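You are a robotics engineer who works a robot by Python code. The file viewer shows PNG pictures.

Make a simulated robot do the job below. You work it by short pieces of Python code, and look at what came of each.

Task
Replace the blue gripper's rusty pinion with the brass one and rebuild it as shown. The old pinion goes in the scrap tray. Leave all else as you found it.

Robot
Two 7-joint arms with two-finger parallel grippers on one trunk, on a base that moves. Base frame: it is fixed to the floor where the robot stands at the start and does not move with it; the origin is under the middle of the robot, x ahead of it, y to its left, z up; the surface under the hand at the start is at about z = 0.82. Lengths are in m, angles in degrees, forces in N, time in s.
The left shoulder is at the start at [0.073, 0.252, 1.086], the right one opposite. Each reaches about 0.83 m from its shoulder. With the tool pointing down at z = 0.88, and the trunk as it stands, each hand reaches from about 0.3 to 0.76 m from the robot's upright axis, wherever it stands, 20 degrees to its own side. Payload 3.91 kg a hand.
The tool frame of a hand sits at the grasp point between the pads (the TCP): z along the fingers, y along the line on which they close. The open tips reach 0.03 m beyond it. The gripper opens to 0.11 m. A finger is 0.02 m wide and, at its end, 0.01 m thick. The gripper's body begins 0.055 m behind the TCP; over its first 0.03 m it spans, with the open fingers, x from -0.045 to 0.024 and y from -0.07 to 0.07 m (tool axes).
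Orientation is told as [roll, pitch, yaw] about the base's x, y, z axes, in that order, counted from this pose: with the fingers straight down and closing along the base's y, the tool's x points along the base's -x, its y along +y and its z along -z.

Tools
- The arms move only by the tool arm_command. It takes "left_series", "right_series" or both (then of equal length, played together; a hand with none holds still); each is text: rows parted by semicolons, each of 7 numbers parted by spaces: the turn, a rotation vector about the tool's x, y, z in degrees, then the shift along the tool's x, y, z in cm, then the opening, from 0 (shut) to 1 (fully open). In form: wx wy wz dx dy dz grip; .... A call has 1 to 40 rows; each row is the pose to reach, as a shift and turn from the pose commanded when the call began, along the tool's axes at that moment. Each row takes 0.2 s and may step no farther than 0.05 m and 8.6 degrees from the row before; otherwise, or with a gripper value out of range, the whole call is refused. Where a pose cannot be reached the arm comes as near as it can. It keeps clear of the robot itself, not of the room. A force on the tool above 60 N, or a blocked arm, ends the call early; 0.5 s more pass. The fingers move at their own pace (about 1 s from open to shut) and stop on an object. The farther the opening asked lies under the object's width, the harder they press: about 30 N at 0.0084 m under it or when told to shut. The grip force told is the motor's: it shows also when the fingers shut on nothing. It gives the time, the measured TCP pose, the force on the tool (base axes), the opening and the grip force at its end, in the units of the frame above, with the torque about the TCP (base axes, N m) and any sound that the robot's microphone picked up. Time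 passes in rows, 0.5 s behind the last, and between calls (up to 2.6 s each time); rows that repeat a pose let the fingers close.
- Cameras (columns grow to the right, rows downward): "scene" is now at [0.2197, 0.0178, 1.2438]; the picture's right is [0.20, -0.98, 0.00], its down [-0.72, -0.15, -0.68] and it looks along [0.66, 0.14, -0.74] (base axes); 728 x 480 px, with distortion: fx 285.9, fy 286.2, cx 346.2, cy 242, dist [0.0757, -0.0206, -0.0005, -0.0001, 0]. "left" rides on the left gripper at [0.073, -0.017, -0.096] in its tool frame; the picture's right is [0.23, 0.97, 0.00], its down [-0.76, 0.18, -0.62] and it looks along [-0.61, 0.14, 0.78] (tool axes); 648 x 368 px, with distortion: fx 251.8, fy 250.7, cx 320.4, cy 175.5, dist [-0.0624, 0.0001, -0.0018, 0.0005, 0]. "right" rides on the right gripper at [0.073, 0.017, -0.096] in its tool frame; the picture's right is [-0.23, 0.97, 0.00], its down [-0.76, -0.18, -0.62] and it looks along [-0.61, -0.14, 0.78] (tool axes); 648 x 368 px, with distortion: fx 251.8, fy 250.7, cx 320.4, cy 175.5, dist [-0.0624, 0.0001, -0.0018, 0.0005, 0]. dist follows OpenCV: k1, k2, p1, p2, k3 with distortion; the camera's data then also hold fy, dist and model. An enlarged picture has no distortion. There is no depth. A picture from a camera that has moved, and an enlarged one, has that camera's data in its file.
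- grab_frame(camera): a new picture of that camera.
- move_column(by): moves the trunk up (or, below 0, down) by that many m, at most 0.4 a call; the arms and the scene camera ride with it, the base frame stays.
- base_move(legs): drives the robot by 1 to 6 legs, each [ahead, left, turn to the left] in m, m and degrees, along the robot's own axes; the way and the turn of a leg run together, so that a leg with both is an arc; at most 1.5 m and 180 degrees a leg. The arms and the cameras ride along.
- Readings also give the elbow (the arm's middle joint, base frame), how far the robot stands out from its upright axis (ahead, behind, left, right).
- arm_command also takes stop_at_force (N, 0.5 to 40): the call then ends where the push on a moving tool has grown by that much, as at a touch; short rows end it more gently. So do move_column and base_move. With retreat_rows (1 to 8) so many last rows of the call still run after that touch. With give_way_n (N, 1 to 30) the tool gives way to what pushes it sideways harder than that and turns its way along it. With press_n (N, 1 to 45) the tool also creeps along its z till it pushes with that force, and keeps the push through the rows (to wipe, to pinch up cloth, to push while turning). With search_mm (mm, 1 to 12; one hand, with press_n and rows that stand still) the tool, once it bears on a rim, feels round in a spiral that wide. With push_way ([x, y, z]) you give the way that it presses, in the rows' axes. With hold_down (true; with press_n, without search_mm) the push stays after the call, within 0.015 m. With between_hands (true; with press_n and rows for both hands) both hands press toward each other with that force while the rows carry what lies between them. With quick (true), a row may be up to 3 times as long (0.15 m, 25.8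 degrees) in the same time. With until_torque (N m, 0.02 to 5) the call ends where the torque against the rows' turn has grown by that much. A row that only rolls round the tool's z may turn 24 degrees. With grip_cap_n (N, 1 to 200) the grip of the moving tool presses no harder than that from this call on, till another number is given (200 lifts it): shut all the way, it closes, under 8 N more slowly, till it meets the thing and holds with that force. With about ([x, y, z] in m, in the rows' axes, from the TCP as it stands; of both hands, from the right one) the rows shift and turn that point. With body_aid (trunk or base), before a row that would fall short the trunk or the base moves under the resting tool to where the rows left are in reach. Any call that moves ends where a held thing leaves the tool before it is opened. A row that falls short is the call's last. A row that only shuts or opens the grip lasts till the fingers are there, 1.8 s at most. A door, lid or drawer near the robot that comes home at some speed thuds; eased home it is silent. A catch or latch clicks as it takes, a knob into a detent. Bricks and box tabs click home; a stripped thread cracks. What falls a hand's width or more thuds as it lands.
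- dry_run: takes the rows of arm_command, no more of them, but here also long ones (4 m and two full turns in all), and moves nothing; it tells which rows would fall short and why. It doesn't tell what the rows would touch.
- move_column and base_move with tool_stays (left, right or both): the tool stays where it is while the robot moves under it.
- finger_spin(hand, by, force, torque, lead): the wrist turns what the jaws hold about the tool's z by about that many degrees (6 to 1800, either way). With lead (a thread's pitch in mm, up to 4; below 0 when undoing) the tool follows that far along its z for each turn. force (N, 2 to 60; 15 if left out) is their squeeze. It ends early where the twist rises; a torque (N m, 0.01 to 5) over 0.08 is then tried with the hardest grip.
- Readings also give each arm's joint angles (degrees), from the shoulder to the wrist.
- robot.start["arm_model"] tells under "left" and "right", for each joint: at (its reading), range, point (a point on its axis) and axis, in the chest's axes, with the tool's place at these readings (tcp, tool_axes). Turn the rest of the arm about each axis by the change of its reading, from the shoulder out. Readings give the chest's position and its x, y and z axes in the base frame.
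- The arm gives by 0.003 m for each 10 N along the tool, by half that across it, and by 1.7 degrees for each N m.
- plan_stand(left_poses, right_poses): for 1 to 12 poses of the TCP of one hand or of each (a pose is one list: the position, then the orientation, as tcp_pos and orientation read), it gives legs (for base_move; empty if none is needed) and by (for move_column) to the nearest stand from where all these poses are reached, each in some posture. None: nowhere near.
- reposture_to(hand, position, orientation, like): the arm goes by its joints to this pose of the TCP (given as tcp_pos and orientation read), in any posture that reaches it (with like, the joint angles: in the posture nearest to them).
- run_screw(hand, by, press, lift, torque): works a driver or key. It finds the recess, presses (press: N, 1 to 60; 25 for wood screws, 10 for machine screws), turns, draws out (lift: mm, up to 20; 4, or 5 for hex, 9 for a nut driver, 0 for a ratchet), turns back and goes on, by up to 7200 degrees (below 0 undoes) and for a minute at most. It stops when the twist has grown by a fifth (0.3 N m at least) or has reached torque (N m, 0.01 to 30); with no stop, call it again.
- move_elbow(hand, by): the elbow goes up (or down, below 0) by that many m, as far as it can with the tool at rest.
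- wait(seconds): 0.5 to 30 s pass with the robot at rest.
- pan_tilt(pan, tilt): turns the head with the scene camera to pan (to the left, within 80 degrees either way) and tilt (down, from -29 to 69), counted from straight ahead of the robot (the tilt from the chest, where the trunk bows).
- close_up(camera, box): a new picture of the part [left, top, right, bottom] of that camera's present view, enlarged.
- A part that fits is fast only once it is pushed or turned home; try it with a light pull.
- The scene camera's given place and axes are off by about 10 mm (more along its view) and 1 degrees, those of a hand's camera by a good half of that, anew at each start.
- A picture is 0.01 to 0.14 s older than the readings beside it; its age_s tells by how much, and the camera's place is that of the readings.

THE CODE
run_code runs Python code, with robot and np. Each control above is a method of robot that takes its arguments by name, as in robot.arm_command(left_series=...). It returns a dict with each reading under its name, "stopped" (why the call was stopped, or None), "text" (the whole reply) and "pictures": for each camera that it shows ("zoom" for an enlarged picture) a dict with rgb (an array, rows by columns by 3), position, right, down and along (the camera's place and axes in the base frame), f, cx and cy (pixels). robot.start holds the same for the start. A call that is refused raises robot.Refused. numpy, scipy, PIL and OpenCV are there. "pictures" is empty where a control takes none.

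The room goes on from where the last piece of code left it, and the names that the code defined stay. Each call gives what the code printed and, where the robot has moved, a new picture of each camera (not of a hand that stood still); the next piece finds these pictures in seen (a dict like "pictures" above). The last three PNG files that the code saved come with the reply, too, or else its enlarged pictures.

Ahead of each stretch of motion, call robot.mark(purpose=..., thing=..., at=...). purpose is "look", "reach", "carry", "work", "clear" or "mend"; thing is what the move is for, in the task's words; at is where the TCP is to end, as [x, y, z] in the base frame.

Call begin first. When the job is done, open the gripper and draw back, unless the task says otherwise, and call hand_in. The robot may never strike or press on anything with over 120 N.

Request:
begin()

```text
The code runs in /workdir/runs/start0.
time_s: 0.0
left_tcp_pos: [0.4755, 0.3341, 1.0746]
left_orientation: [0.0, 0.0, 0.2]
left_wrist_force: [-0.2, -0.6, 0.4]
left_ft_torque: [-0.01, 0.03, 0.01]
left_grip_width: 0.1101
left_finger_force: 0.1
left_joint angles: [130.1, 57.8, -70.7, 102.6, 101.7, -115.2, 48.4]
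left_elbow: [0.2715, 0.5157, 1.1278]
right_tcp_pos: [0.5347, -0.0924, 1.0742]
right_orientation: [0.1, -0.1, 0.0]
right_wrist_force: [-1.3, 0.7, 0.7]
right_ft_torque: [0.05, 0.0, 0.01]
right_grip_width: 0.1101
right_finger_force: 0.0
right_joint angles: [127.2, 19.0, -67.9, 82.8, -86.6, 114.7, -114.3]
right_elbow: [0.394, -0.3351, 1.1328]
trunk travel left (down, up): [-0.35, 0.164]
robot x, y, heading: [0.0012, -0.0016, -0.0]
stands out: [0.584, 0.306, 0.593, 0.411]
chest position: [0.056, -0.0007, 1.0955]
chest axes: [[0.8595, 0.0, -0.5112], [0.0, 1.0, 0.0], [0.5112, 0.0, 0.8595]]
head pan, tilt: [11.5, 47.4]
at 0 s; pictures: scene, right, left
```

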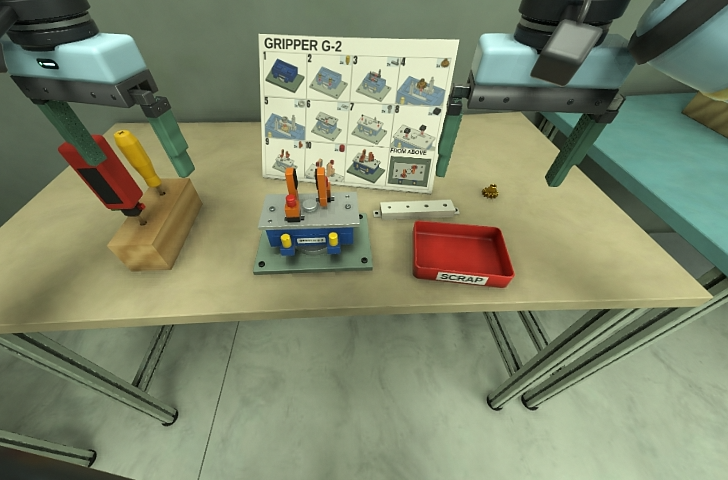

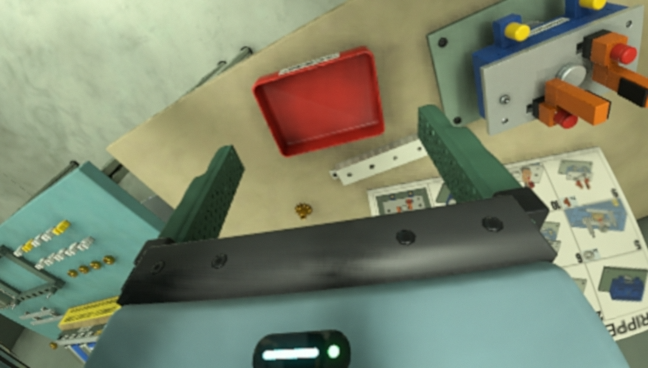

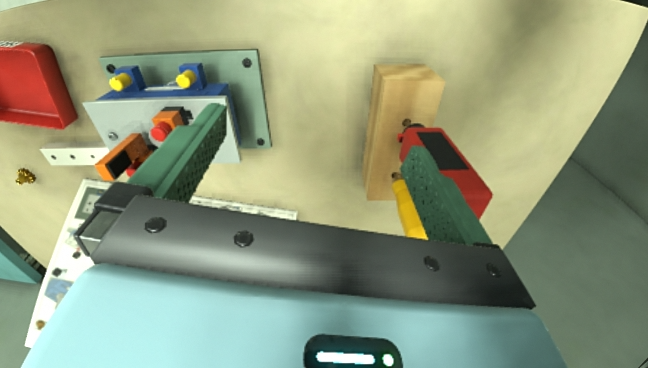

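```python
from PIL import Image
def save(p,name):
    Image.fromarray(np.asarray(p['rgb']).astype(np.uint8)).save(name)
print(robot.start.keys())
r=robot.close_up(camera='scene',box=[250,25,470,200])
print(r['text']); print(r['pictures'].keys()); 
p=r['pictures']['zoom']; print({k:(v if k!='rgb' else v.shape) for k,v in p.items()})
save(p,'a.png')
r=robot.close_up(camera='scene',box=[245,160,385,280]); save(r['pictures']['zoom'],'b.png')
r=robot.close_up(camera='scene',box=[50,120,230,280]); save(r['pictures']['zoom'],'c.png')
```

```text
dict_keys(['stopped', 'text', 'time_s', 'left_tcp_pos', 'left_orientation', 'left_wrist_force', 'left_ft_torque', 'left_grip_width', 'left_finger_force', 'left_joint angles', 'left_elbow', 'right_tcp_pos', 'right_orientation', 'right_wrist_force', 'right_ft_torque', 'right_grip_width', 'right_finger_force', 'right_joint angles', 'right_elbow', 'trunk travel left (down, up)', 'robot x, y, heading', 'stands out', 'chest position', 'chest axes', 'head pan, tilt', 'pictures', 'arm_model'])
2.85 times; it has an f, cx and cy of its own
dict_keys(['zoom'])
{'position': array([0.2197, 0.0178, 1.2438]), 'right': array([ 0.1994, -0.9799,  0.    ]), 'down': array([-0.7208, -0.1466, -0.6775]), 'along': array([ 0.6639,  0.1351, -0.7355]), 'f': 815.2, 'cx': 325.7, 'cy': 596.7, 'age_s': 0.036, 'rgb': (479, 728, 3)}
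at 0 s; pictures: a.png, b.png, c.png
```

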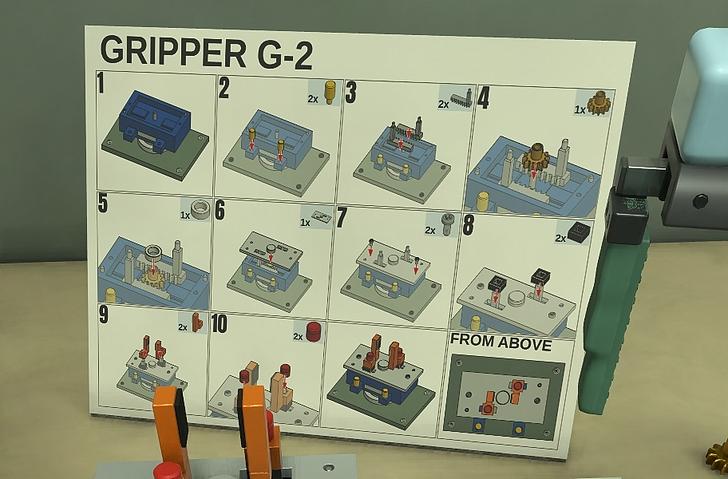

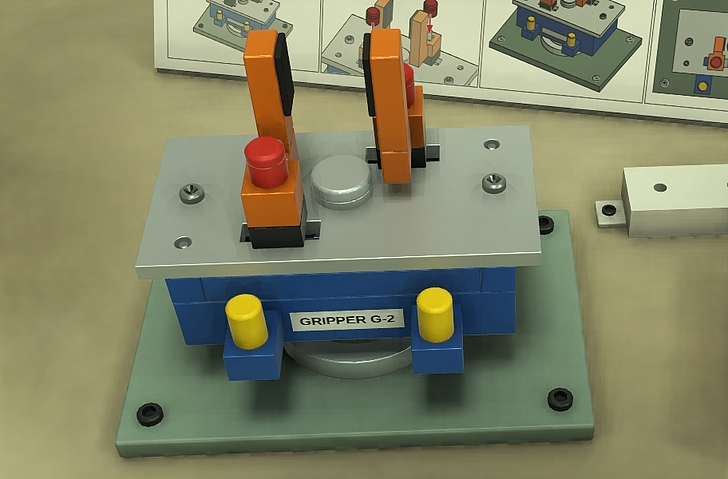

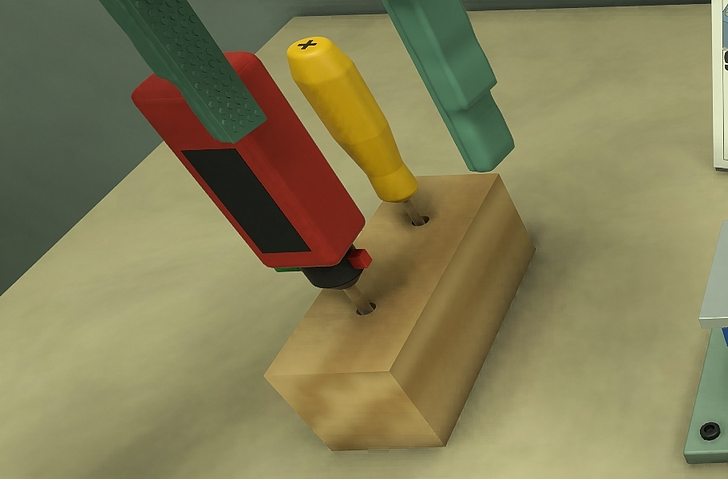

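```python
def cu(cam,box,name=None):
    r=robot.close_up(camera=cam,box=list(box)); p=r['pictures']['zoom']
    if name: save(p,name)
    return p
cu('scene',[260,48,358,98+5],'a.png')
cu('scene',[352,52,452,108],'b.png')
cu('scene',[260,95,352,146],'c.png')
```

```text
at 0 s; pictures: a.png, b.png, c.png
```

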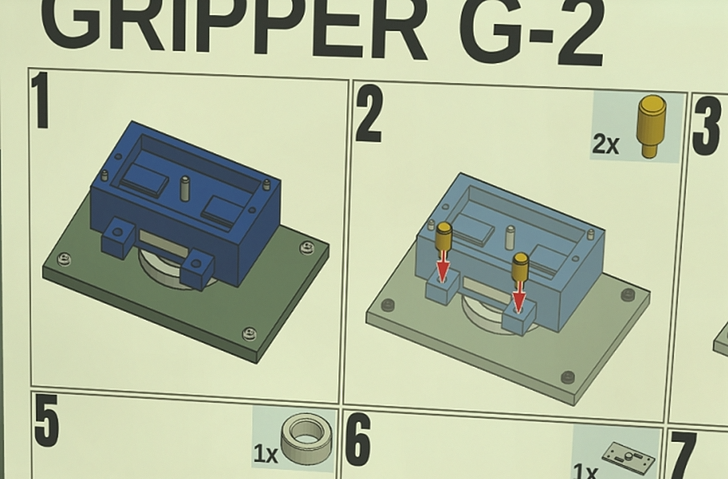

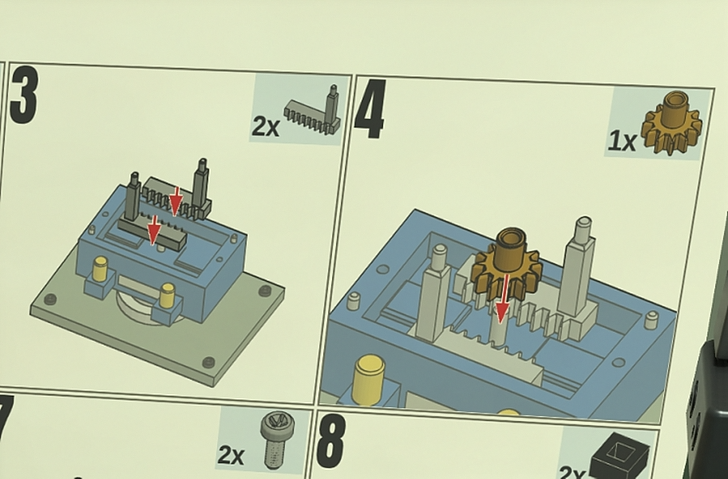

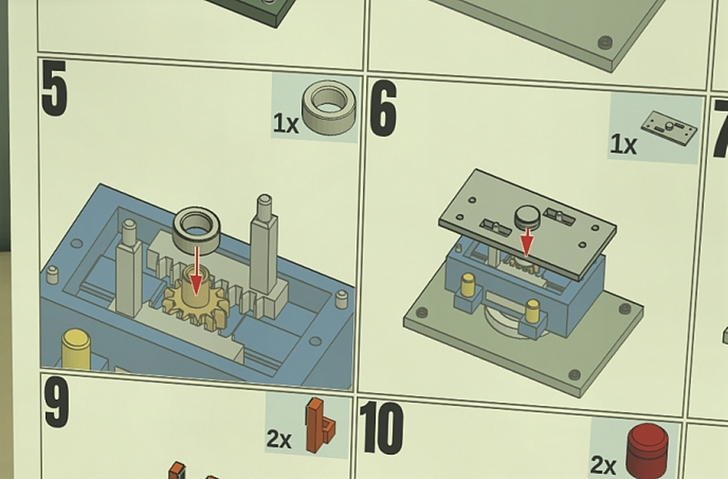

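```python
cu('scene',[346,98,446,152],'a.png')
cu('scene',[260,136,350,188],'b.png')
cu('scene',[342,140,440,195],'c.png')
```

```text
at 0 s; pictures: a.png, b.png, c.png
```

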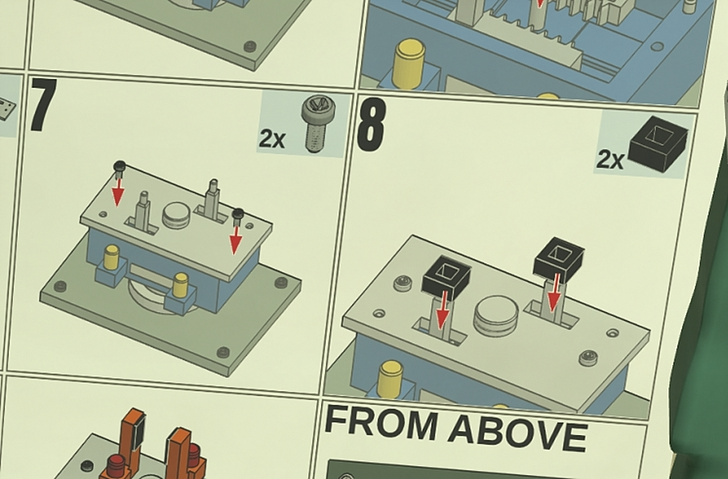

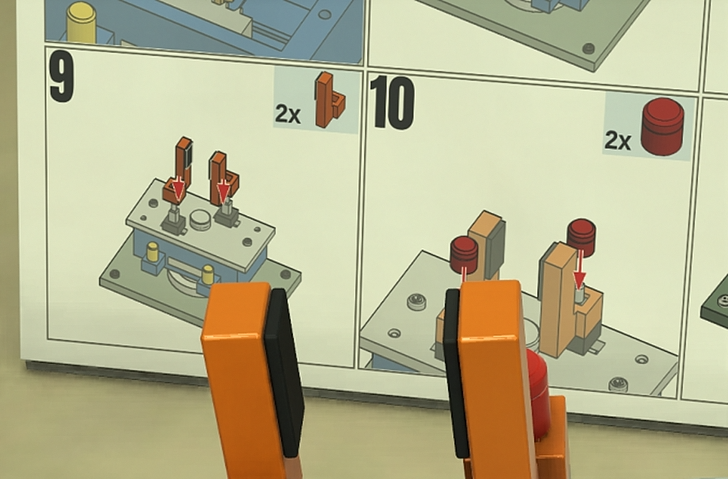

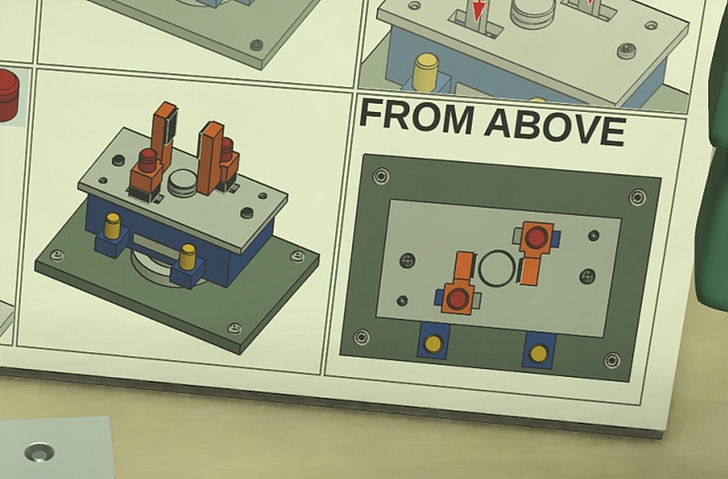

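```python
cu('scene',[365,170,515,240],'a.png')
cu('scene',[265,160,365,235],'b.png')
cu('left',[350,50,510,250],'c.png')
```

```text
at 0 s; pictures: a.png, b.png, c.png
```

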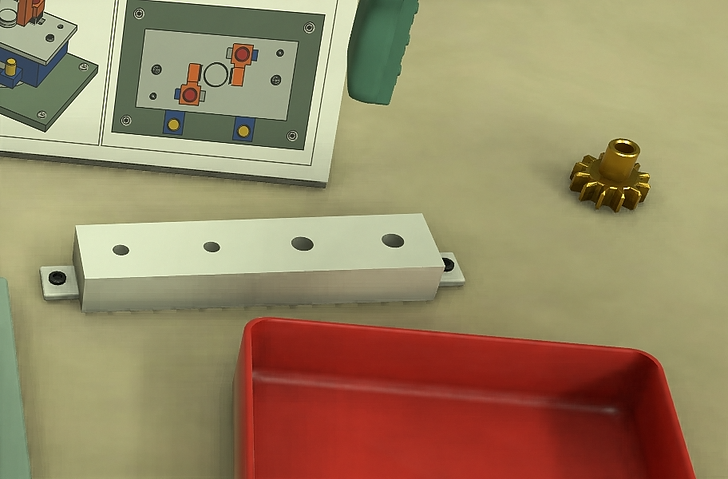

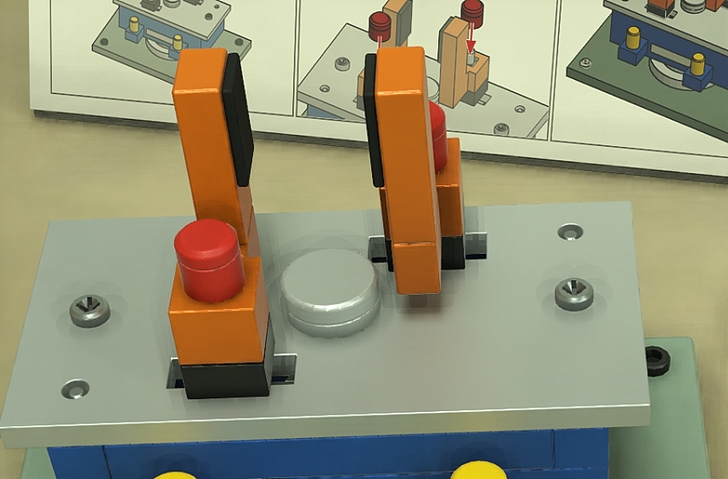

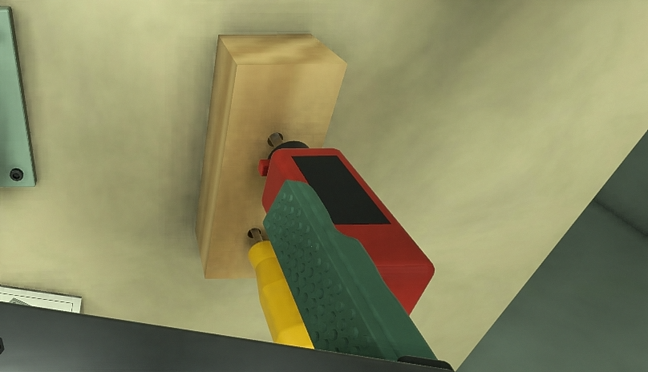

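```python
cu('right',[420,0,648,150],'a.png')
cu('right',[0,150,200,368],'b.png')
cu('left',[70,40,290,190],'c.png')
import pprint; pprint.pprint(robot.start['arm_model'])
```

```text
{'left': {'at': [130.08, 57.82, -70.73, 102.59, 101.74, -115.17, 48.35],
          'axis': [[0.0, -1.0, 0.0],
                   [-0.6438, 0.0, 0.7652],
                   [-0.4076, -0.8463, -0.3429],
                   [0.8215, -0.1758, -0.5425],
                   [-0.3004, 0.6752, -0.6737],
                   [-0.6417, -0.6656, -0.381],
                   [-0.511, 0.0005, 0.8596]],
          'point': [[0.02, 0.182, 0.0],
                    [0.02, 0.252, 0.0],
                    [0.0607, 0.3365, 0.0342],
                    [0.1676, 0.5186, 0.1371],
                    [0.2117, 0.4737, 0.2184],
                    [0.2744, 0.3326, 0.3591],
                    [0.3025, 0.3326, 0.3119]],
          'range': [[-66.0, 170.0],
                    [-23.0, 147.0],
                    [-147.0, 147.0],
                    [2.0, 144.0],
                    [-164.0, 164.0],
                    [-115.0, 115.0],
                    [-172.0, 172.0]],
          'slides': [False, False, False, False, False, False, False],
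          'tcp': [0.3715, 0.3325, 0.1958],
          'tool_axes': [[-0.8596, -0.0014, -0.511],
                        [-0.001, 1.0, -0.0012],
                        [0.511, -0.0005, -0.8596]]},
 'right': {'at': [127.24, 19.03, -67.92, 82.83, -86.58, 114.69, -114.27],
           'axis': [[0.0, -1.0, 0.0],
                    [0.6051, 0.0, -0.7961],
                    [0.7526, -0.3261, 0.572],
                    [-0.6583, -0.3554, 0.6635],
                    [0.107, 0.8284, 0.5498],
                    [-0.783, 0.411, -0.4669],
                    [0.512, -0.0002, -0.859]],
           'point': [[0.02, -0.182, 0.0],
                     [0.02, -0.252, 0.0],
                     [0.0951, -0.2846, 0.0571],
                     [0.2709, -0.3342, 0.2048],
                     [0.3037, -0.2658, 0.2741],
                     [0.3261, -0.0927, 0.389],
                     [0.3542, -0.0928, 0.3417]],
           'range': [[-66.0, 170.0],
                     [-23.0, 147.0],
                     [-147.0, 147.0],
                     [2.0, 144.0],
                     [-164.0, 164.0],
                     [-115.0, 115.0],
                     [-172.0, 172.0]],
           'slides': [False, False, False, False, False, False, False],
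           'tcp': [0.4234, -0.0928, 0.2258],
           'tool_axes': [[-0.859, -0.0001, -0.512],
                         [0.0, 1.0, -0.0002],
                         [0.512, -0.0002, -0.859]]}}
at 0 s; pictures: a.png, b.png, c.png
```

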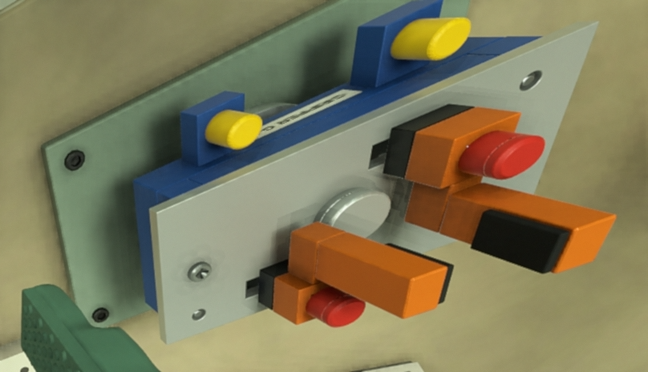

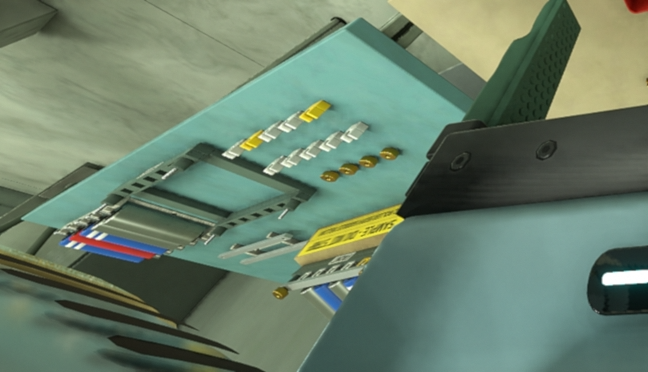

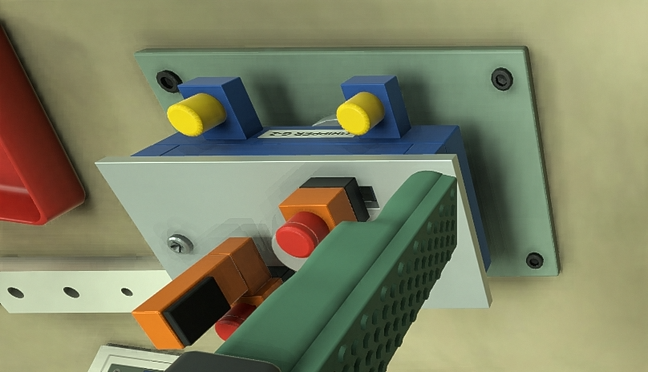

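```python
import cv2, pickle
from scipy.spatial.transform import Rotation as Rot, Slerp
from scipy.optimize import least_squares
np.set_printoptions(precision=4,suppress=True,linewidth=160)
R0=np.diag([-1.,1,-1])
def o2R(o): return Rot.from_euler('xyz',o,degrees=True).as_matrix()@R0
def R2o(R): return Rot.from_matrix(R@R0.T).as_euler('xyz',degrees=True)
def camR(p): 
    M=np.array([p['right'],p['down'],p['along']],float).T
    u,s,vt=np.linalg.svd(M); return u@vt
def ray0(p,u,v):
    if p.get('dist') is not None:
        K=np.array([[p['f'],0,p['cx']],[0,p.get('fy',p['f']),p['cy']],[0,0,1]])
        x=cv2.undistortPointsIter(np.array([[[u,v]]],float),K,np.array(p['dist'],float),None,None,(3,100,1e-10))[0,0]
    else: x=[(u-p['cx'])/p['f'],(v-p['cy'])/p.get('fy',p['f'])]
    return np.array([x[0],x[1],1.])
def hit0(p,u,v,z):
    d=camR(p)@ray0(p,u,v); o=np.array(p['position']); return o+d*(z-o[2])/d[2]
for k,p in robot.start['pictures'].items(): print(k,{a:(b if a!='rgb' else b.shape) for a,b in p.items()})
S=robot.start['pictures']['scene']
for n,uv,z in [('plate FL',(254,274),.82),('plate FR',(373,270),.82),('pinion',(490,193),.82),('tray FL',(416,279),.83),('tray FR',(507,287),.83),('block FL',(130,271),.82),('block FR',(170,269),.82),('table FR',(712,300),.82),('table FL',(0,325),.82),('table BR',(520,113),.82),('table BL',(115,124),.82),('sheet L',(262,178),.82),('sheet R',(433,192),.82),('bar L',(381,218),.82),('bar R',(455,216),.82)]:
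    print(n,hit0(S,*uv,z))
Z={}
Z['s1']=cu('scene',[250,185,376,280],'a.png')
Z['r1']=cu('right',[420,0,648,150],'b.png')
Z['l1']=cu('left',[80,40,280,175],'c.png')
for k,p in Z.items(): print(k,{a:(b if a!='rgb' else b.shape) for a,b in p.items()})
```

```text
scene {'position': array([0.2197, 0.0178, 1.2438]), 'right': array([ 0.1994, -0.9799,  0.    ]), 'down': array([-0.7208, -0.1466, -0.6775]), 'along': array([ 0.6639,  0.1351, -0.7355]), 'f': 285.9, 'cx': 346.2, 'cy': 242.0, 'fy': 286.2, 'dist': array([ 0.0757, -0.0206, -0.0005, -0.0001,  0.    ]), 'model': 'radial', 'age_s': 0.036, 'rgb': (480, 728, 3)}
right {'position': array([ 0.4623, -0.0778,  1.168 ]), 'right': array([ 0.2284,  0.9736, -0.0002]), 'down': array([ 0.7616, -0.1786,  0.623 ]), 'along': array([ 0.6065, -0.1424, -0.7822]), 'f': 251.8, 'cx': 320.4, 'cy': 175.5, 'fy': 250.7, 'dist': array([-0.0624,  0.0001, -0.0018,  0.0005,  0.    ]), 'model': 'radial', 'age_s': 0.024, 'rgb': (368, 648, 3)}
left {'position': array([0.4025, 0.316 , 1.1705]), 'right': array([-0.2292,  0.9734, -0.0001]), 'down': array([0.7623, 0.1796, 0.6218]), 'along': array([ 0.6053,  0.1425, -0.7832]), 'f': 251.8, 'cx': 320.4, 'cy': 175.5, 'fy': 250.7, 'dist': array([-0.0624,  0.0001, -0.0018,  0.0005,  0.    ]), 'model': 'radial', 'age_s': 0.036, 'rgb': (368, 648, 3)}
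plate FL [0.4916 0.2438 0.82  ]
plate FR [0.5433 0.0331 0.82  ]
pinion [ 0.8217 -0.203   0.82  ]
tray FL [ 0.5314 -0.0434  0.83  ]
tray FR [ 0.5462 -0.1924  0.83  ]
block FL [0.4562 0.4599 0.82  ]
block FR [0.4733 0.3952 0.82  ]
table FR [ 0.5949 -0.5059  0.82  ]
table FL [0.3304 0.5746 0.82  ]
table BR [ 1.2726 -0.3445  0.82  ]
table BL [0.9374 0.8773 0.82  ]
sheet L [0.7736 0.3458 0.82  ]
sheet R [ 0.8014 -0.0743  0.82  ]
bar L [0.687  0.0355 0.82  ]
bar R [ 0.7245 -0.1208  0.82  ]
s1 {'position': array([0.2197, 0.0178, 1.2438]), 'right': array([ 0.1994, -0.9799,  0.    ]), 'down': array([-0.7208, -0.1466, -0.6775]), 'along': array([ 0.6639,  0.1351, -0.7355]), 'f': 1447.7, 'cx': 530.0, 'cy': 286.9, 'age_s': 0.036, 'rgb': (479, 728, 3)}
r1 {'position': array([ 0.4623, -0.0778,  1.168 ]), 'right': array([ 0.2284,  0.9736, -0.0002]), 'down': array([ 0.7616, -0.1786,  0.623 ]), 'along': array([ 0.6065, -0.1424, -0.7822]), 'f': 478.5, 'cx': -166.0, 'cy': 421.1, 'age_s': 0.024, 'rgb': (372, 648, 3)}
l1 {'position': array([0.4025, 0.316 , 1.1705]), 'right': array([-0.2292,  0.9734, -0.0001]), 'down': array([0.7623, 0.1796, 0.6218]), 'along': array([ 0.6053,  0.1425, -0.7832]), 'f': 630.4, 'cx': 705.1, 'cy': 372.0, 'age_s': 0.036, 'rgb': (372, 648, 3)}
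at 0 s; pictures: a.png, b.png, c.png
```

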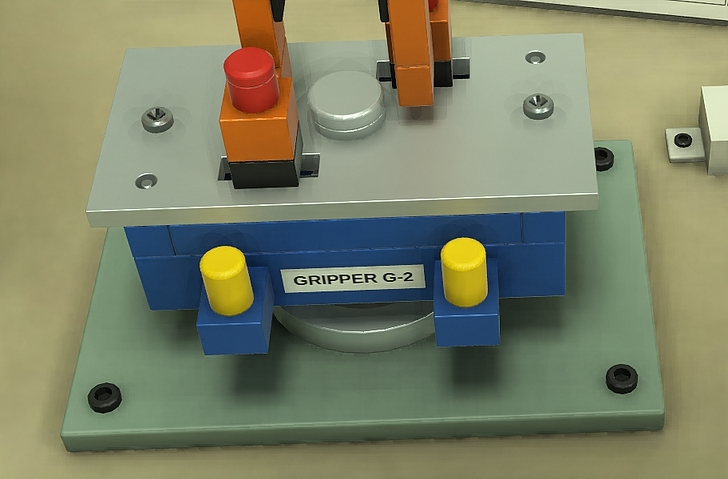

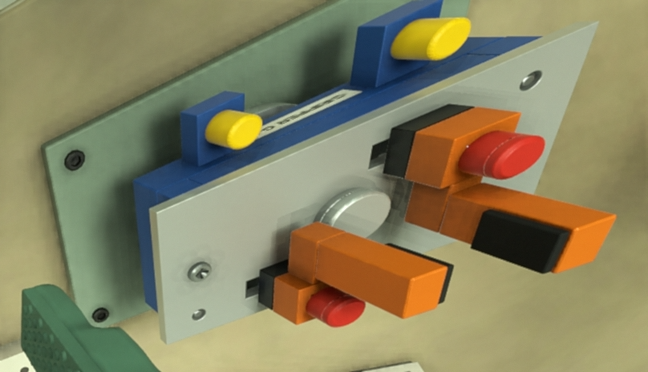

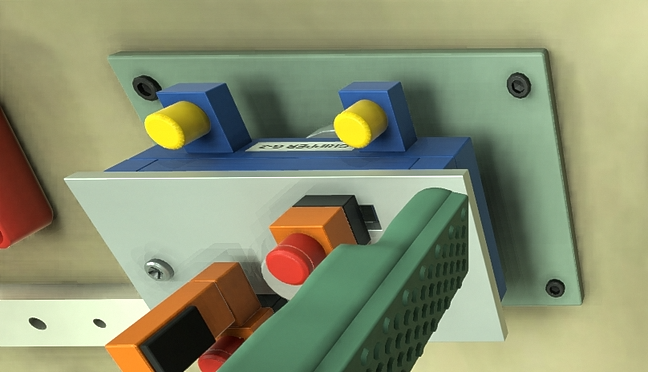

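```python
OBS=[]  # (cam, picmeta, name, u, v, sigma_px)
def meta(p): return {k:v for k,v in p.items() if k!='rgb'}
def addobs(cam,p,d,s=1.5):
    for n,(u,v) in d.items(): OBS.append((cam,meta(p),n,u,v,s))
CORR={'scene':np.zeros(6),'left':np.zeros(6),'right':np.zeros(6)}
def campose(cam,p,c=None):
    c=CORR[cam] if c is None else c
    R=camR(p); return R@Rot.from_rotvec(c[3:]).as_matrix(), np.array(p['position'])+R@c[:3]
def ray(cam,p,u,v):
    R,o=campose(cam,p); d=R@ray0(p,u,v); return o,d/np.linalg.norm(d)
def hit(cam,p,u,v,z):
    o,d=ray(cam,p,u,v); return o+d*(z-o[2])/d[2]
def proj(cam,p,X):
    R,o=campose(cam,p); x=(np.atleast_2d(X)-o)@R
    K=np.array([[p['f'],0,p['cx']],[0,p.get('fy',p['f']),p['cy']],[0,0,1]])
    dist=np.array(p['dist'],float) if p.get('dist') is not None else np.zeros(5)
    return cv2.projectPoints(x,np.zeros(3),np.zeros(3),K,dist)[0][:,0,:].squeeze()
def tri(rays):
    A=np.zeros((3,3));b=np.zeros(3)
    for o,d in rays:
        M=np.eye(3)-np.outer(d,d);A+=M;b+=M@o
    return np.linalg.lstsq(A,b,rcond=None)[0]
PTS={}
PRI=[]  # functions(P)->residual list
def ba(verbose=True):
    global PTS
    from collections import Counter
    cnt=Counter(o[2] for o in OBS)
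    names=[n for n in cnt if cnt[n]>=2 or n in FIXED]
    ob=[o for o in OBS if o[2] in names]
    free=[n for n in names if n not in FIXED]
    X0=[PTS[n] if n in PTS else tri([ray(o[0],o[1],o[3],o[4]) for o in ob if o[2]==n]) for n in free]
    cams=['scene','left','right']
    Rn=np.array([camR(o[1]) for o in ob]); On=np.array([o[1]['position'] for o in ob])
    xn=np.array([ray0(o[1],o[3],o[4])[:2] for o in ob]); w=np.array([o[1]['f']/o[5] for o in ob]); ci=np.array([cams.index(o[0]) for o in ob])
    def un(x):
        P={n:x[18+3*i:21+3*i] for i,n in enumerate(free)}; P.update({n:np.array(FIXED[n]) for n in FIXED}); return x[:18].reshape(3,6),P
    def f(x):
        C,P=un(x)
        X=np.array([P[o[2]] for o in ob])
        y=np.einsum('nji,nj->ni',Rn,X-On)-C[ci,:3]
        dR=Rot.from_rotvec(C[:,3:]).as_matrix()
        y=np.einsum('nji,nj->ni',dR[ci],y)
        r=((y[:,:2]/y[:,2:]-xn)*w[:,None]).ravel()
        pr=[C[0,:3]/np.array([.007,.007,.012]),C[0,3:]/np.radians(.8),C[1:,:3].ravel()/.004,C[1:,3:].ravel()/np.radians(.5)]
        for g in PRI: pr.append(np.atleast_1d(g(P)))
        return np.concatenate([r]+pr)
    x0=np.concatenate([CORR[c] for c in cams]+X0)
    s=least_squares(f,x0,loss='soft_l1',f_scale=2.,x_scale=.01)
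    C,P=un(s.x)
    for i,c in enumerate(cams): CORR[c]=C[i].copy()
    PTS.update(P)
    r=f(s.x)[:2*len(ob)].reshape(-1,2)
    cov=np.linalg.pinv(s.jac.T@s.jac); sd=np.sqrt(np.diag(cov))
    if verbose:
        print('rms',np.sqrt((r**2).mean()))
        for i,c in enumerate(cams): print(c,C[i,:3]*1000,np.degrees(C[i,3:]),'sd',(sd[6*i:6*i+3]*1000).round(1),np.degrees(sd[6*i+3:6*i+6]).round(2))
        for i,n in enumerate(free): print(n,P[n],(sd[18+3*i:21+3*i]*1000).round(1))
        for o,e in zip(ob,r):
            if np.abs(e).max()>2.5: print('  bad',o[0],o[2],o[3],o[4],e*o[5])
FIXED={}
addobs('scene',Z['s1'],dict(cFL=(86,211),cFR=(598,193),cBR=(582,33),cBL=(126,49),scL=(157,116),scR=(538,103),dFL=(146,181),dBR=(535,58),bFL=(104,395),bFR=(622,376),bBR=(603,156),yL=(223,262),yR=(463,253),cap1=(249,64)))
addobs('right',Z['r1'],dict(cFR=(157,210),cFL=(598,22),cBR=(165,343),scR=(202,271),dBR=(198,314),dFL=(531,80),bFR=(74,160),bBR=(100,315),yR=(245,128),yL=(449,36),cap1=(519,157)))
addobs('left',Z['l1'],dict(cFR=(65,179),cFL=(462,176),cBL=(503,341),scR=(156,270),bFR=(145,87),bFL=(518,85),yR=(164,129),yL=(354,128),cap1=(289,265)))
PRI.append(lambda P:[(P[n][2]-P['cFL'][2])/.0003 for n in ['cFR','cBR','cBL']]+[(P[n][2]-P['bFL'][2])/.0003 for n in ['bFR','bBR']])
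ba()
```

```text
rms 0.35874930475954353
scene [-1.2151  2.4308 -1.5342] [-0.1194 -0.4449  0.6338] sd [3.9 3.9 4.2] [0.36 0.39 0.3 ]
left [-0.5416  0.5112  1.0549] [ 0.0128 -0.0212  0.1031] sd [3.9 3.1 3.2] [0.39 0.36 0.33]
right [-0.0546  0.2612 -0.9577] [ 0.0372 -0.008  -0.3672] sd [3.6 3.2 3.2] [0.38 0.37 0.34]
cFL [0.5277 0.2373 0.904 ] [3.8 3.5 5.2]
cFR [0.5675 0.07   0.904 ] [4.1 3.  5.2]
cBR [0.6523 0.0901 0.904 ] [5.2 3.2 5.2]
cBL [0.6124 0.2575 0.904 ] [4.7 3.8 5.2]
scR [0.6051 0.098  0.9079] [4.5 3.  5.2]
dFL [0.5451 0.2231 0.9039] [4.  3.5 5.3]
dBR [0.6354 0.1051 0.9034] [5.1 3.2 5.5]
bFL [0.5086 0.2422 0.8266] [3.9 3.6 6.4]
bFR [0.5531 0.0566 0.8266] [4.2 3.1 6.4]
bBR [0.67   0.0836 0.8266] [5.7 3.4 6.4]
yL [0.5217 0.189  0.8939] [3.7 3.1 5.3]
yR [0.5399 0.1107 0.8947] [3.8 2.9 5.3]
cap1 [0.5596 0.1837 0.949 ] [3.9 3.1 4.6]
at 0 s; pictures: none, as the robot has not moved
```

```python
Z['s2']=cu('scene',[272,162,342,228],'a.png')
Z['r2']=cu('right',[520,20,648,140],'b.png')
Z['l2']=cu('left',[100,95,210,190],'c.png')
for k in ['s2','r2','l2']: print(Z[k]['f'])
```

```text
2091.9
606.4
923.6
at 0 s; pictures: a.png, b.png, c.png
```

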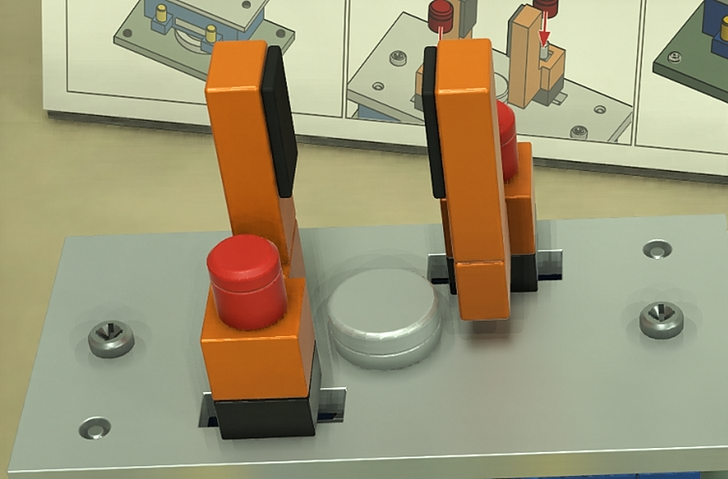

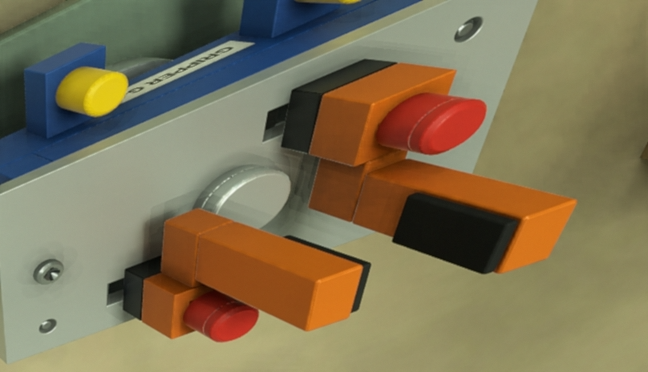

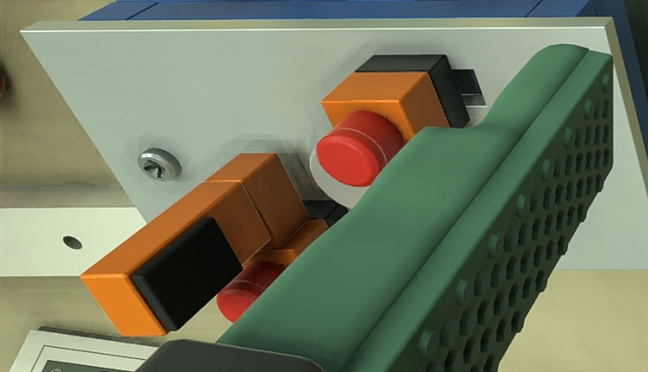

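```python
addobs('scene',Z['s2'],dict(j1tFL=(201,340),j1tFR=(301,337),j1bFL=(214,400),j1bFR=(311,397),k1FL=(221,439),k1FR=(315,436),f1FL=(206,85),f1FR=(262,84),f1BL=(216,41),f1BR=(267,41),f2FL=(439,84),f2FR=(495,82),f2BL=(439,40),f2BR=(490,39),g2FL=(461,320),g2FR=(510,319),j2tBR=(532,143),knob=(383,303),cap1=(242,258)),2.5)
addobs('right',Z['r2'],dict(j1tFR=(370,105),j1tFL=(457,69),j1bFR=(323,94),j1bFL=(397,62),k1FR=(292,89),k1FL=(359,59),f1FR=(525,218),f1FL=(578,199),f1BL=(549,257),f1BR=(497,274),f2FR=(316,281),f2FL=(363,264),f2BL=(351,316),f2BR=(306,331),g2FR=(163,221),g2FL=(199,208),j2tBR=(169,338),knob=(254,196),cap1=(452,125),cap2=(234,323)),2)
addobs('left',Z['l2'],dict(j1tFR=(321,101),j1tFL=(399,99),j1bFR=(355,72),j1bFL=(428,70),k1FR=(374,55),k1FL=(444,54),f2FR=(80,276),f2FL=(127,275),f2BL=(167,335),f2BR=(121,336),g2FR=(240,153),g2FL=(276,152),cap1=(347,160)),2)
ba(False)
def setG():
    global G0,GR,GY
    c=[PTS[n] for n in ['cFL','cFR','cBR','cBL']]
    G0=np.mean(c,0); v=(c[0]+c[3]-c[1]-c[2]); GY=np.degrees(np.arctan2(-v[0],v[1])); GR=Rot.from_euler('z',GY,degrees=True).as_matrix()
    print('G0',G0,'yaw',GY)
setG()
def loc(X): return (np.array(X)-G0)@GR*1000
def W(u,v,w): return G0+GR@np.array([u,v,w])/1000
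for n in PTS: print(n,loc(PTS[n]).round(1))
print('cap2',loc(hit('right',Z['r2'],234,323,PTS['cap1'][2])))
print('scL',loc(hit('scene',Z['s1'],157,116,PTS['scR'][2])))
for uv in [(201,393),(197,428),(346,387),(345,422),(428,255),(562,250),(563,280),(428,284)]: print(uv,loc(hit('scene',Z['s2'],*uv,G0[2])).round(1))
for uv in [(328,303),(438,303)]: print('knob',loc(hit('scene',Z['s2'],*uv,PTS['knob'][2])).round(1))
for uv in [(207,262),(279,258)]: print('cap',loc(hit('scene',Z['s2'],*uv,PTS['cap1'][2]-.001)).round(1))
```

```text
G0 [0.5896 0.1635 0.9044] yaw 13.389685646404974
cFL [-43.6  86.    0. ]
cFR [-43.5 -85.7   0. ]
cBR [ 43.5 -86.   -0. ]
cBL [43.6 85.7 -0. ]
scR [ -0.5 -67.3   3.9]
dFL [-30.1  67.9   0.2]
dBR [ 30.6 -67.5  -0.6]
bFL [-60.7  95.  -77.3]
bFR [-60.6 -95.5 -77.3]
bBR [ 59.3 -96.5 -77.2]
yL [-60.5  40.4 -10.1]
yR [-60.9 -39.9  -9.4]
cap1 [-25.   26.3  45. ]
j1tFL [-35.3  37.   30.6]
j1tFR [-34.7  15.   30.1]
j1bFL [-35.6  36.9  12.3]
j1bFR [-35.4  15.4  12.5]
k1FL [-35.5  36.4   0. ]
k1FR [-35.7  15.4   0.6]
f1FL [-7.4 30.8 78.2]
f1FR [-7.7 18.8 78.5]
f1BL [11.2 30.8 77.7]
f1BR [12.1 19.7 76.8]
f2FL [-10.  -19.2  77.5]
f2FR [ -9.8 -31.1  77.6]
f2BL [  8.7 -18.8  77.8]
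f2BR [  8.7 -30.7  77.9]
g2FL [ -9.5 -19.3  12.4]
g2FR [ -9.1 -31.   11.7]
j2tBR [ 35.6 -37.1  30. ]
knob [-4.5 -0.6 13.4]
cap2 [ 25.5699 -25.7766  45.0233]
scL [-0.6539 67.3797  3.8718]
(201, 393) [-19.  44.   0.]
(197, 428) [-31.3  43.6   0. ]
(346, 387) [-18.7   9.2   0. ]
(345, 422) [-31.    8.7   0. ]
(428, 255) [30.8 -8.8  0. ]
(562, 250) [ 31.  -43.2   0. ]
(563, 280) [ 18.9 -43.3   0. ]
(428, 284) [19.1 -9.2  0. ]
knob [-3.2 12.9 13.4]
knob [ -4.6 -13.6  13.4]
cap [-24.8  34.6  44. ]
cap [-24.2  18.6  44. ]
at 0 s; pictures: none, as the robot has not moved
```

```python
OBS[:]=[o for o in OBS if o[2]!='knob']
Z['s3']=cu('scene',[55,125,205,240],'a.png')
Z['l3']=cu('left',[360,95,510,235],'b.png')
Z['s4']=cu('scene',[105,180,175,235],'c.png')
```

```text
at 0 s; pictures: a.png, b.png, c.png
```

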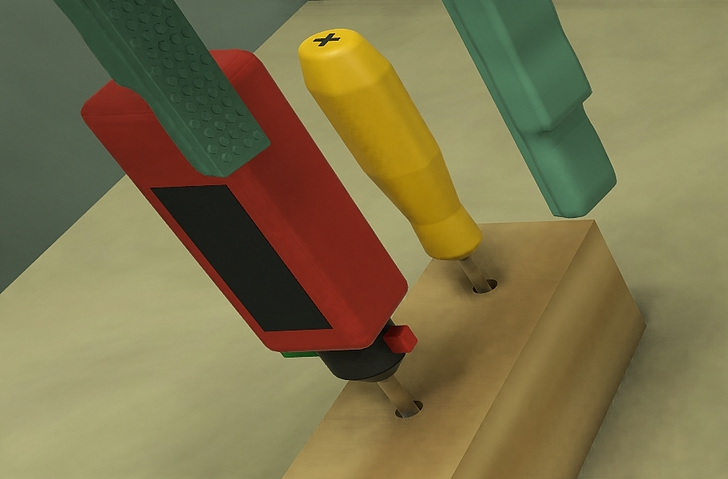

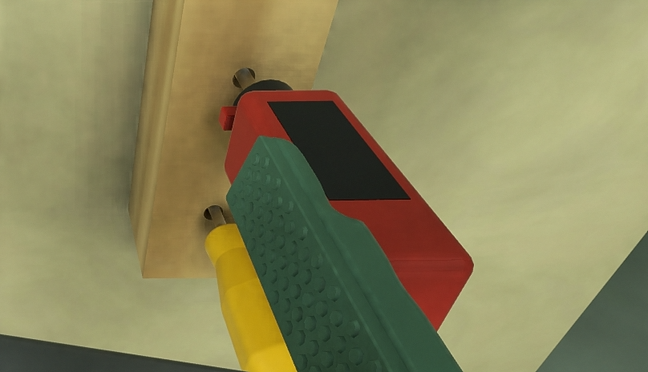

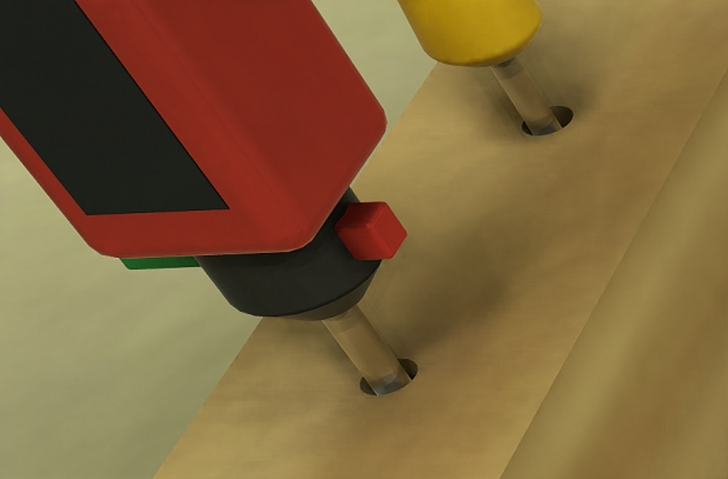

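```python
Z['s5']=cu('scene',[370,175,510,230],'a.png')
Z['r5']=cu('right',[280,125,440,230],'b.png')
Z['l5']=cu('left',[0,120,130,200],'c.png')
```

```text
at 0 s; pictures: a.png, b.png, c.png
```

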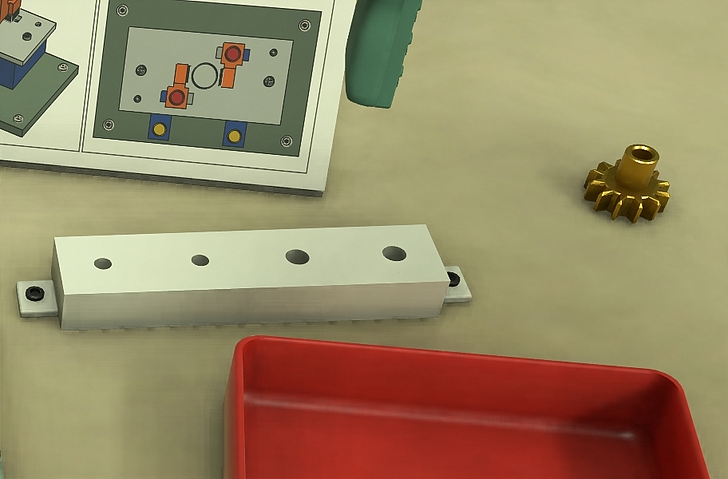

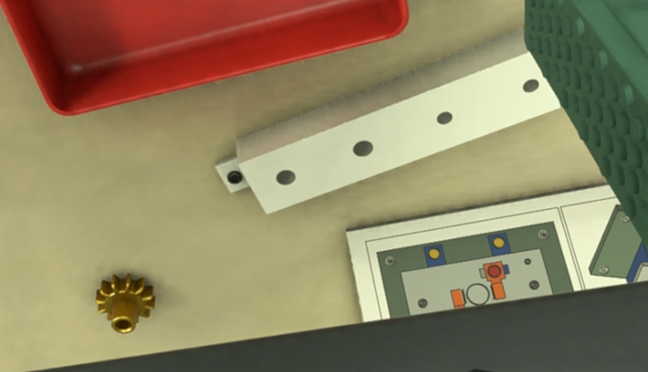

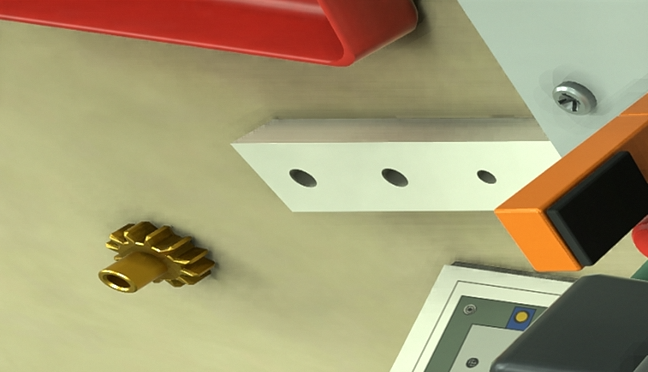

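```python
addobs('scene',Z['s5'],dict(h1=(103,263.5),h2=(200,260),h3=(297,257),h4=(394,253.5),pin=(642.5,154),barBR=(427,225),barFR=(450,281),shR=(324,191)),1.5)
addobs('right',Z['r5'],dict(h1=(531,86),h2=(445,118),h3=(362.5,148),h4=(285.5,177.5),pin=(123,325),barBR=(267,214),barFR=(240,163),shR=(347,231)),1.5)
addobs('left',Z['l5'],dict(h2=(486.5,177),h3=(394.5,177.5),h4=(303,178),pin=(117,281),barBR=(293,211),barFR=(231,144),shR=(446,265)),1.5)
addobs('scene',Z['s3'],dict(dh1=(409,409),dh2=(485,286),pTL=(150,188),pTR=(227,184),pBL=(263,331),pBR=(333,328),wBR=(594,220)),2)
addobs('left',Z['l3'],dict(dh1=(244,77),dh2=(214,214),pTL=(411,199),pTR=(329,200),pBL=(332,101),pBR=(267,101),wBR=(143,278)),2)
ba(False); setG()
for n in ['h1','h2','h3','h4','pin','barBR','barFR','shR','dh1','dh2','pTL','pTR','pBL','pBR','wBR']: print(n,PTS[n],loc(PTS[n]).round(1))
print(CORR)
def trz(cam,p,u,v,z): 
    X=hit(cam,p,u,v,z); return X,loc(X).round(1)
for n,uv,z in [('tray FL',(414,262),.85),('tray FR',(515,272),.85),('tray BL',(415,222),.85),('tray BR',(499,227),.85),('table FR',(712,298),.815),('table FL',(0,325),.815),('sheet L',(262,178),.815),('sheet R',(433,192),.815)]: print(n,*trz('scene',S,*uv,z))
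print(trz('scene',Z['s5'],62,330,.815),trz('scene',Z['s1'],67,451,.815))
```

```text
G0 [0.5906 0.1642 0.9034] yaw 13.49326747937018
h1 [0.707  0.0267 0.8299] [  81.1 -160.8  -73.5]
h2 [ 0.7157 -0.0124  0.8306] [  80.4 -200.9  -72.7]
h3 [ 0.725  -0.0516  0.8305] [  80.4 -241.2  -72.8]
h4 [ 0.7345 -0.0906  0.8306] [  80.5 -281.3  -72.8]
pin [ 0.8149 -0.1961  0.8363] [ 134.1 -402.7  -67.1]
barBR [ 0.7565 -0.1042  0.8301] [  98.7 -299.7  -73.3]
barFR [ 0.7209 -0.1116  0.8309] [  62.3 -298.6  -72.5]
shR [ 0.7915 -0.0647  0.8156] [ 141.9 -269.5  -87.8]
dh1 [0.5195 0.4563 0.8794] [ -0.9 300.6 -24. ]
dh2 [0.6046 0.4784 0.878 ] [ 86.9 302.3 -25.4]
pTL [0.497  0.4674 1.0048] [-20.3 316.7 101.5]
pTR [0.503  0.4411 1.0056] [-20.6 289.7 102.2]
pBL [0.4959 0.4652 0.9418] [-21.8 314.8  38.4]
pBR [0.5022 0.4397 0.9417] [-21.7 288.6  38.3]
wBR [0.6625 0.4552 0.879 ] [137.8 266.2 -24.4]
{'scene': array([ 0.0001,  0.0036,  0.0001,  0.0007, -0.0108,  0.0092]), 'left': array([-0.0004,  0.0003,  0.0014, -0.0011,  0.0004,  0.0024]), 'right': array([ 0.0002,  0.0007, -0.0016,  0.001 , -0.003 , -0.0066])}
tray FL [ 0.5455 -0.0302  0.85  ] [ -89.2 -178.5  -53.4]
tray FR [ 0.5559 -0.1915  0.85  ] [-116.8 -337.8  -53.4]
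tray BL [ 0.6476 -0.0277  0.85  ] [  10.6 -199.9  -53.4]
tray BR [ 0.6618 -0.1823  0.85  ] [ -11.6 -353.5  -53.4]
table FR [ 0.5911 -0.4957  0.815 ] [-153.5 -641.8  -88.4]
table FL [0.3294 0.5936 0.815 ] [-153.8  478.5  -88.4]
sheet L [0.7778 0.3562 0.815 ] [226.9 143.1 -88.4]
sheet R [ 0.798  -0.0686  0.815 ] [ 147.4 -274.8  -88.4]
(array([0.68  , 0.0393, 0.815 ]), array([  57.8, -142.3,  -88.4])) (array([0.4899, 0.2514, 0.815 ]), array([-77.5, 108.3, -88.4]))
at 0 s; pictures: none, as the robot has not moved
```

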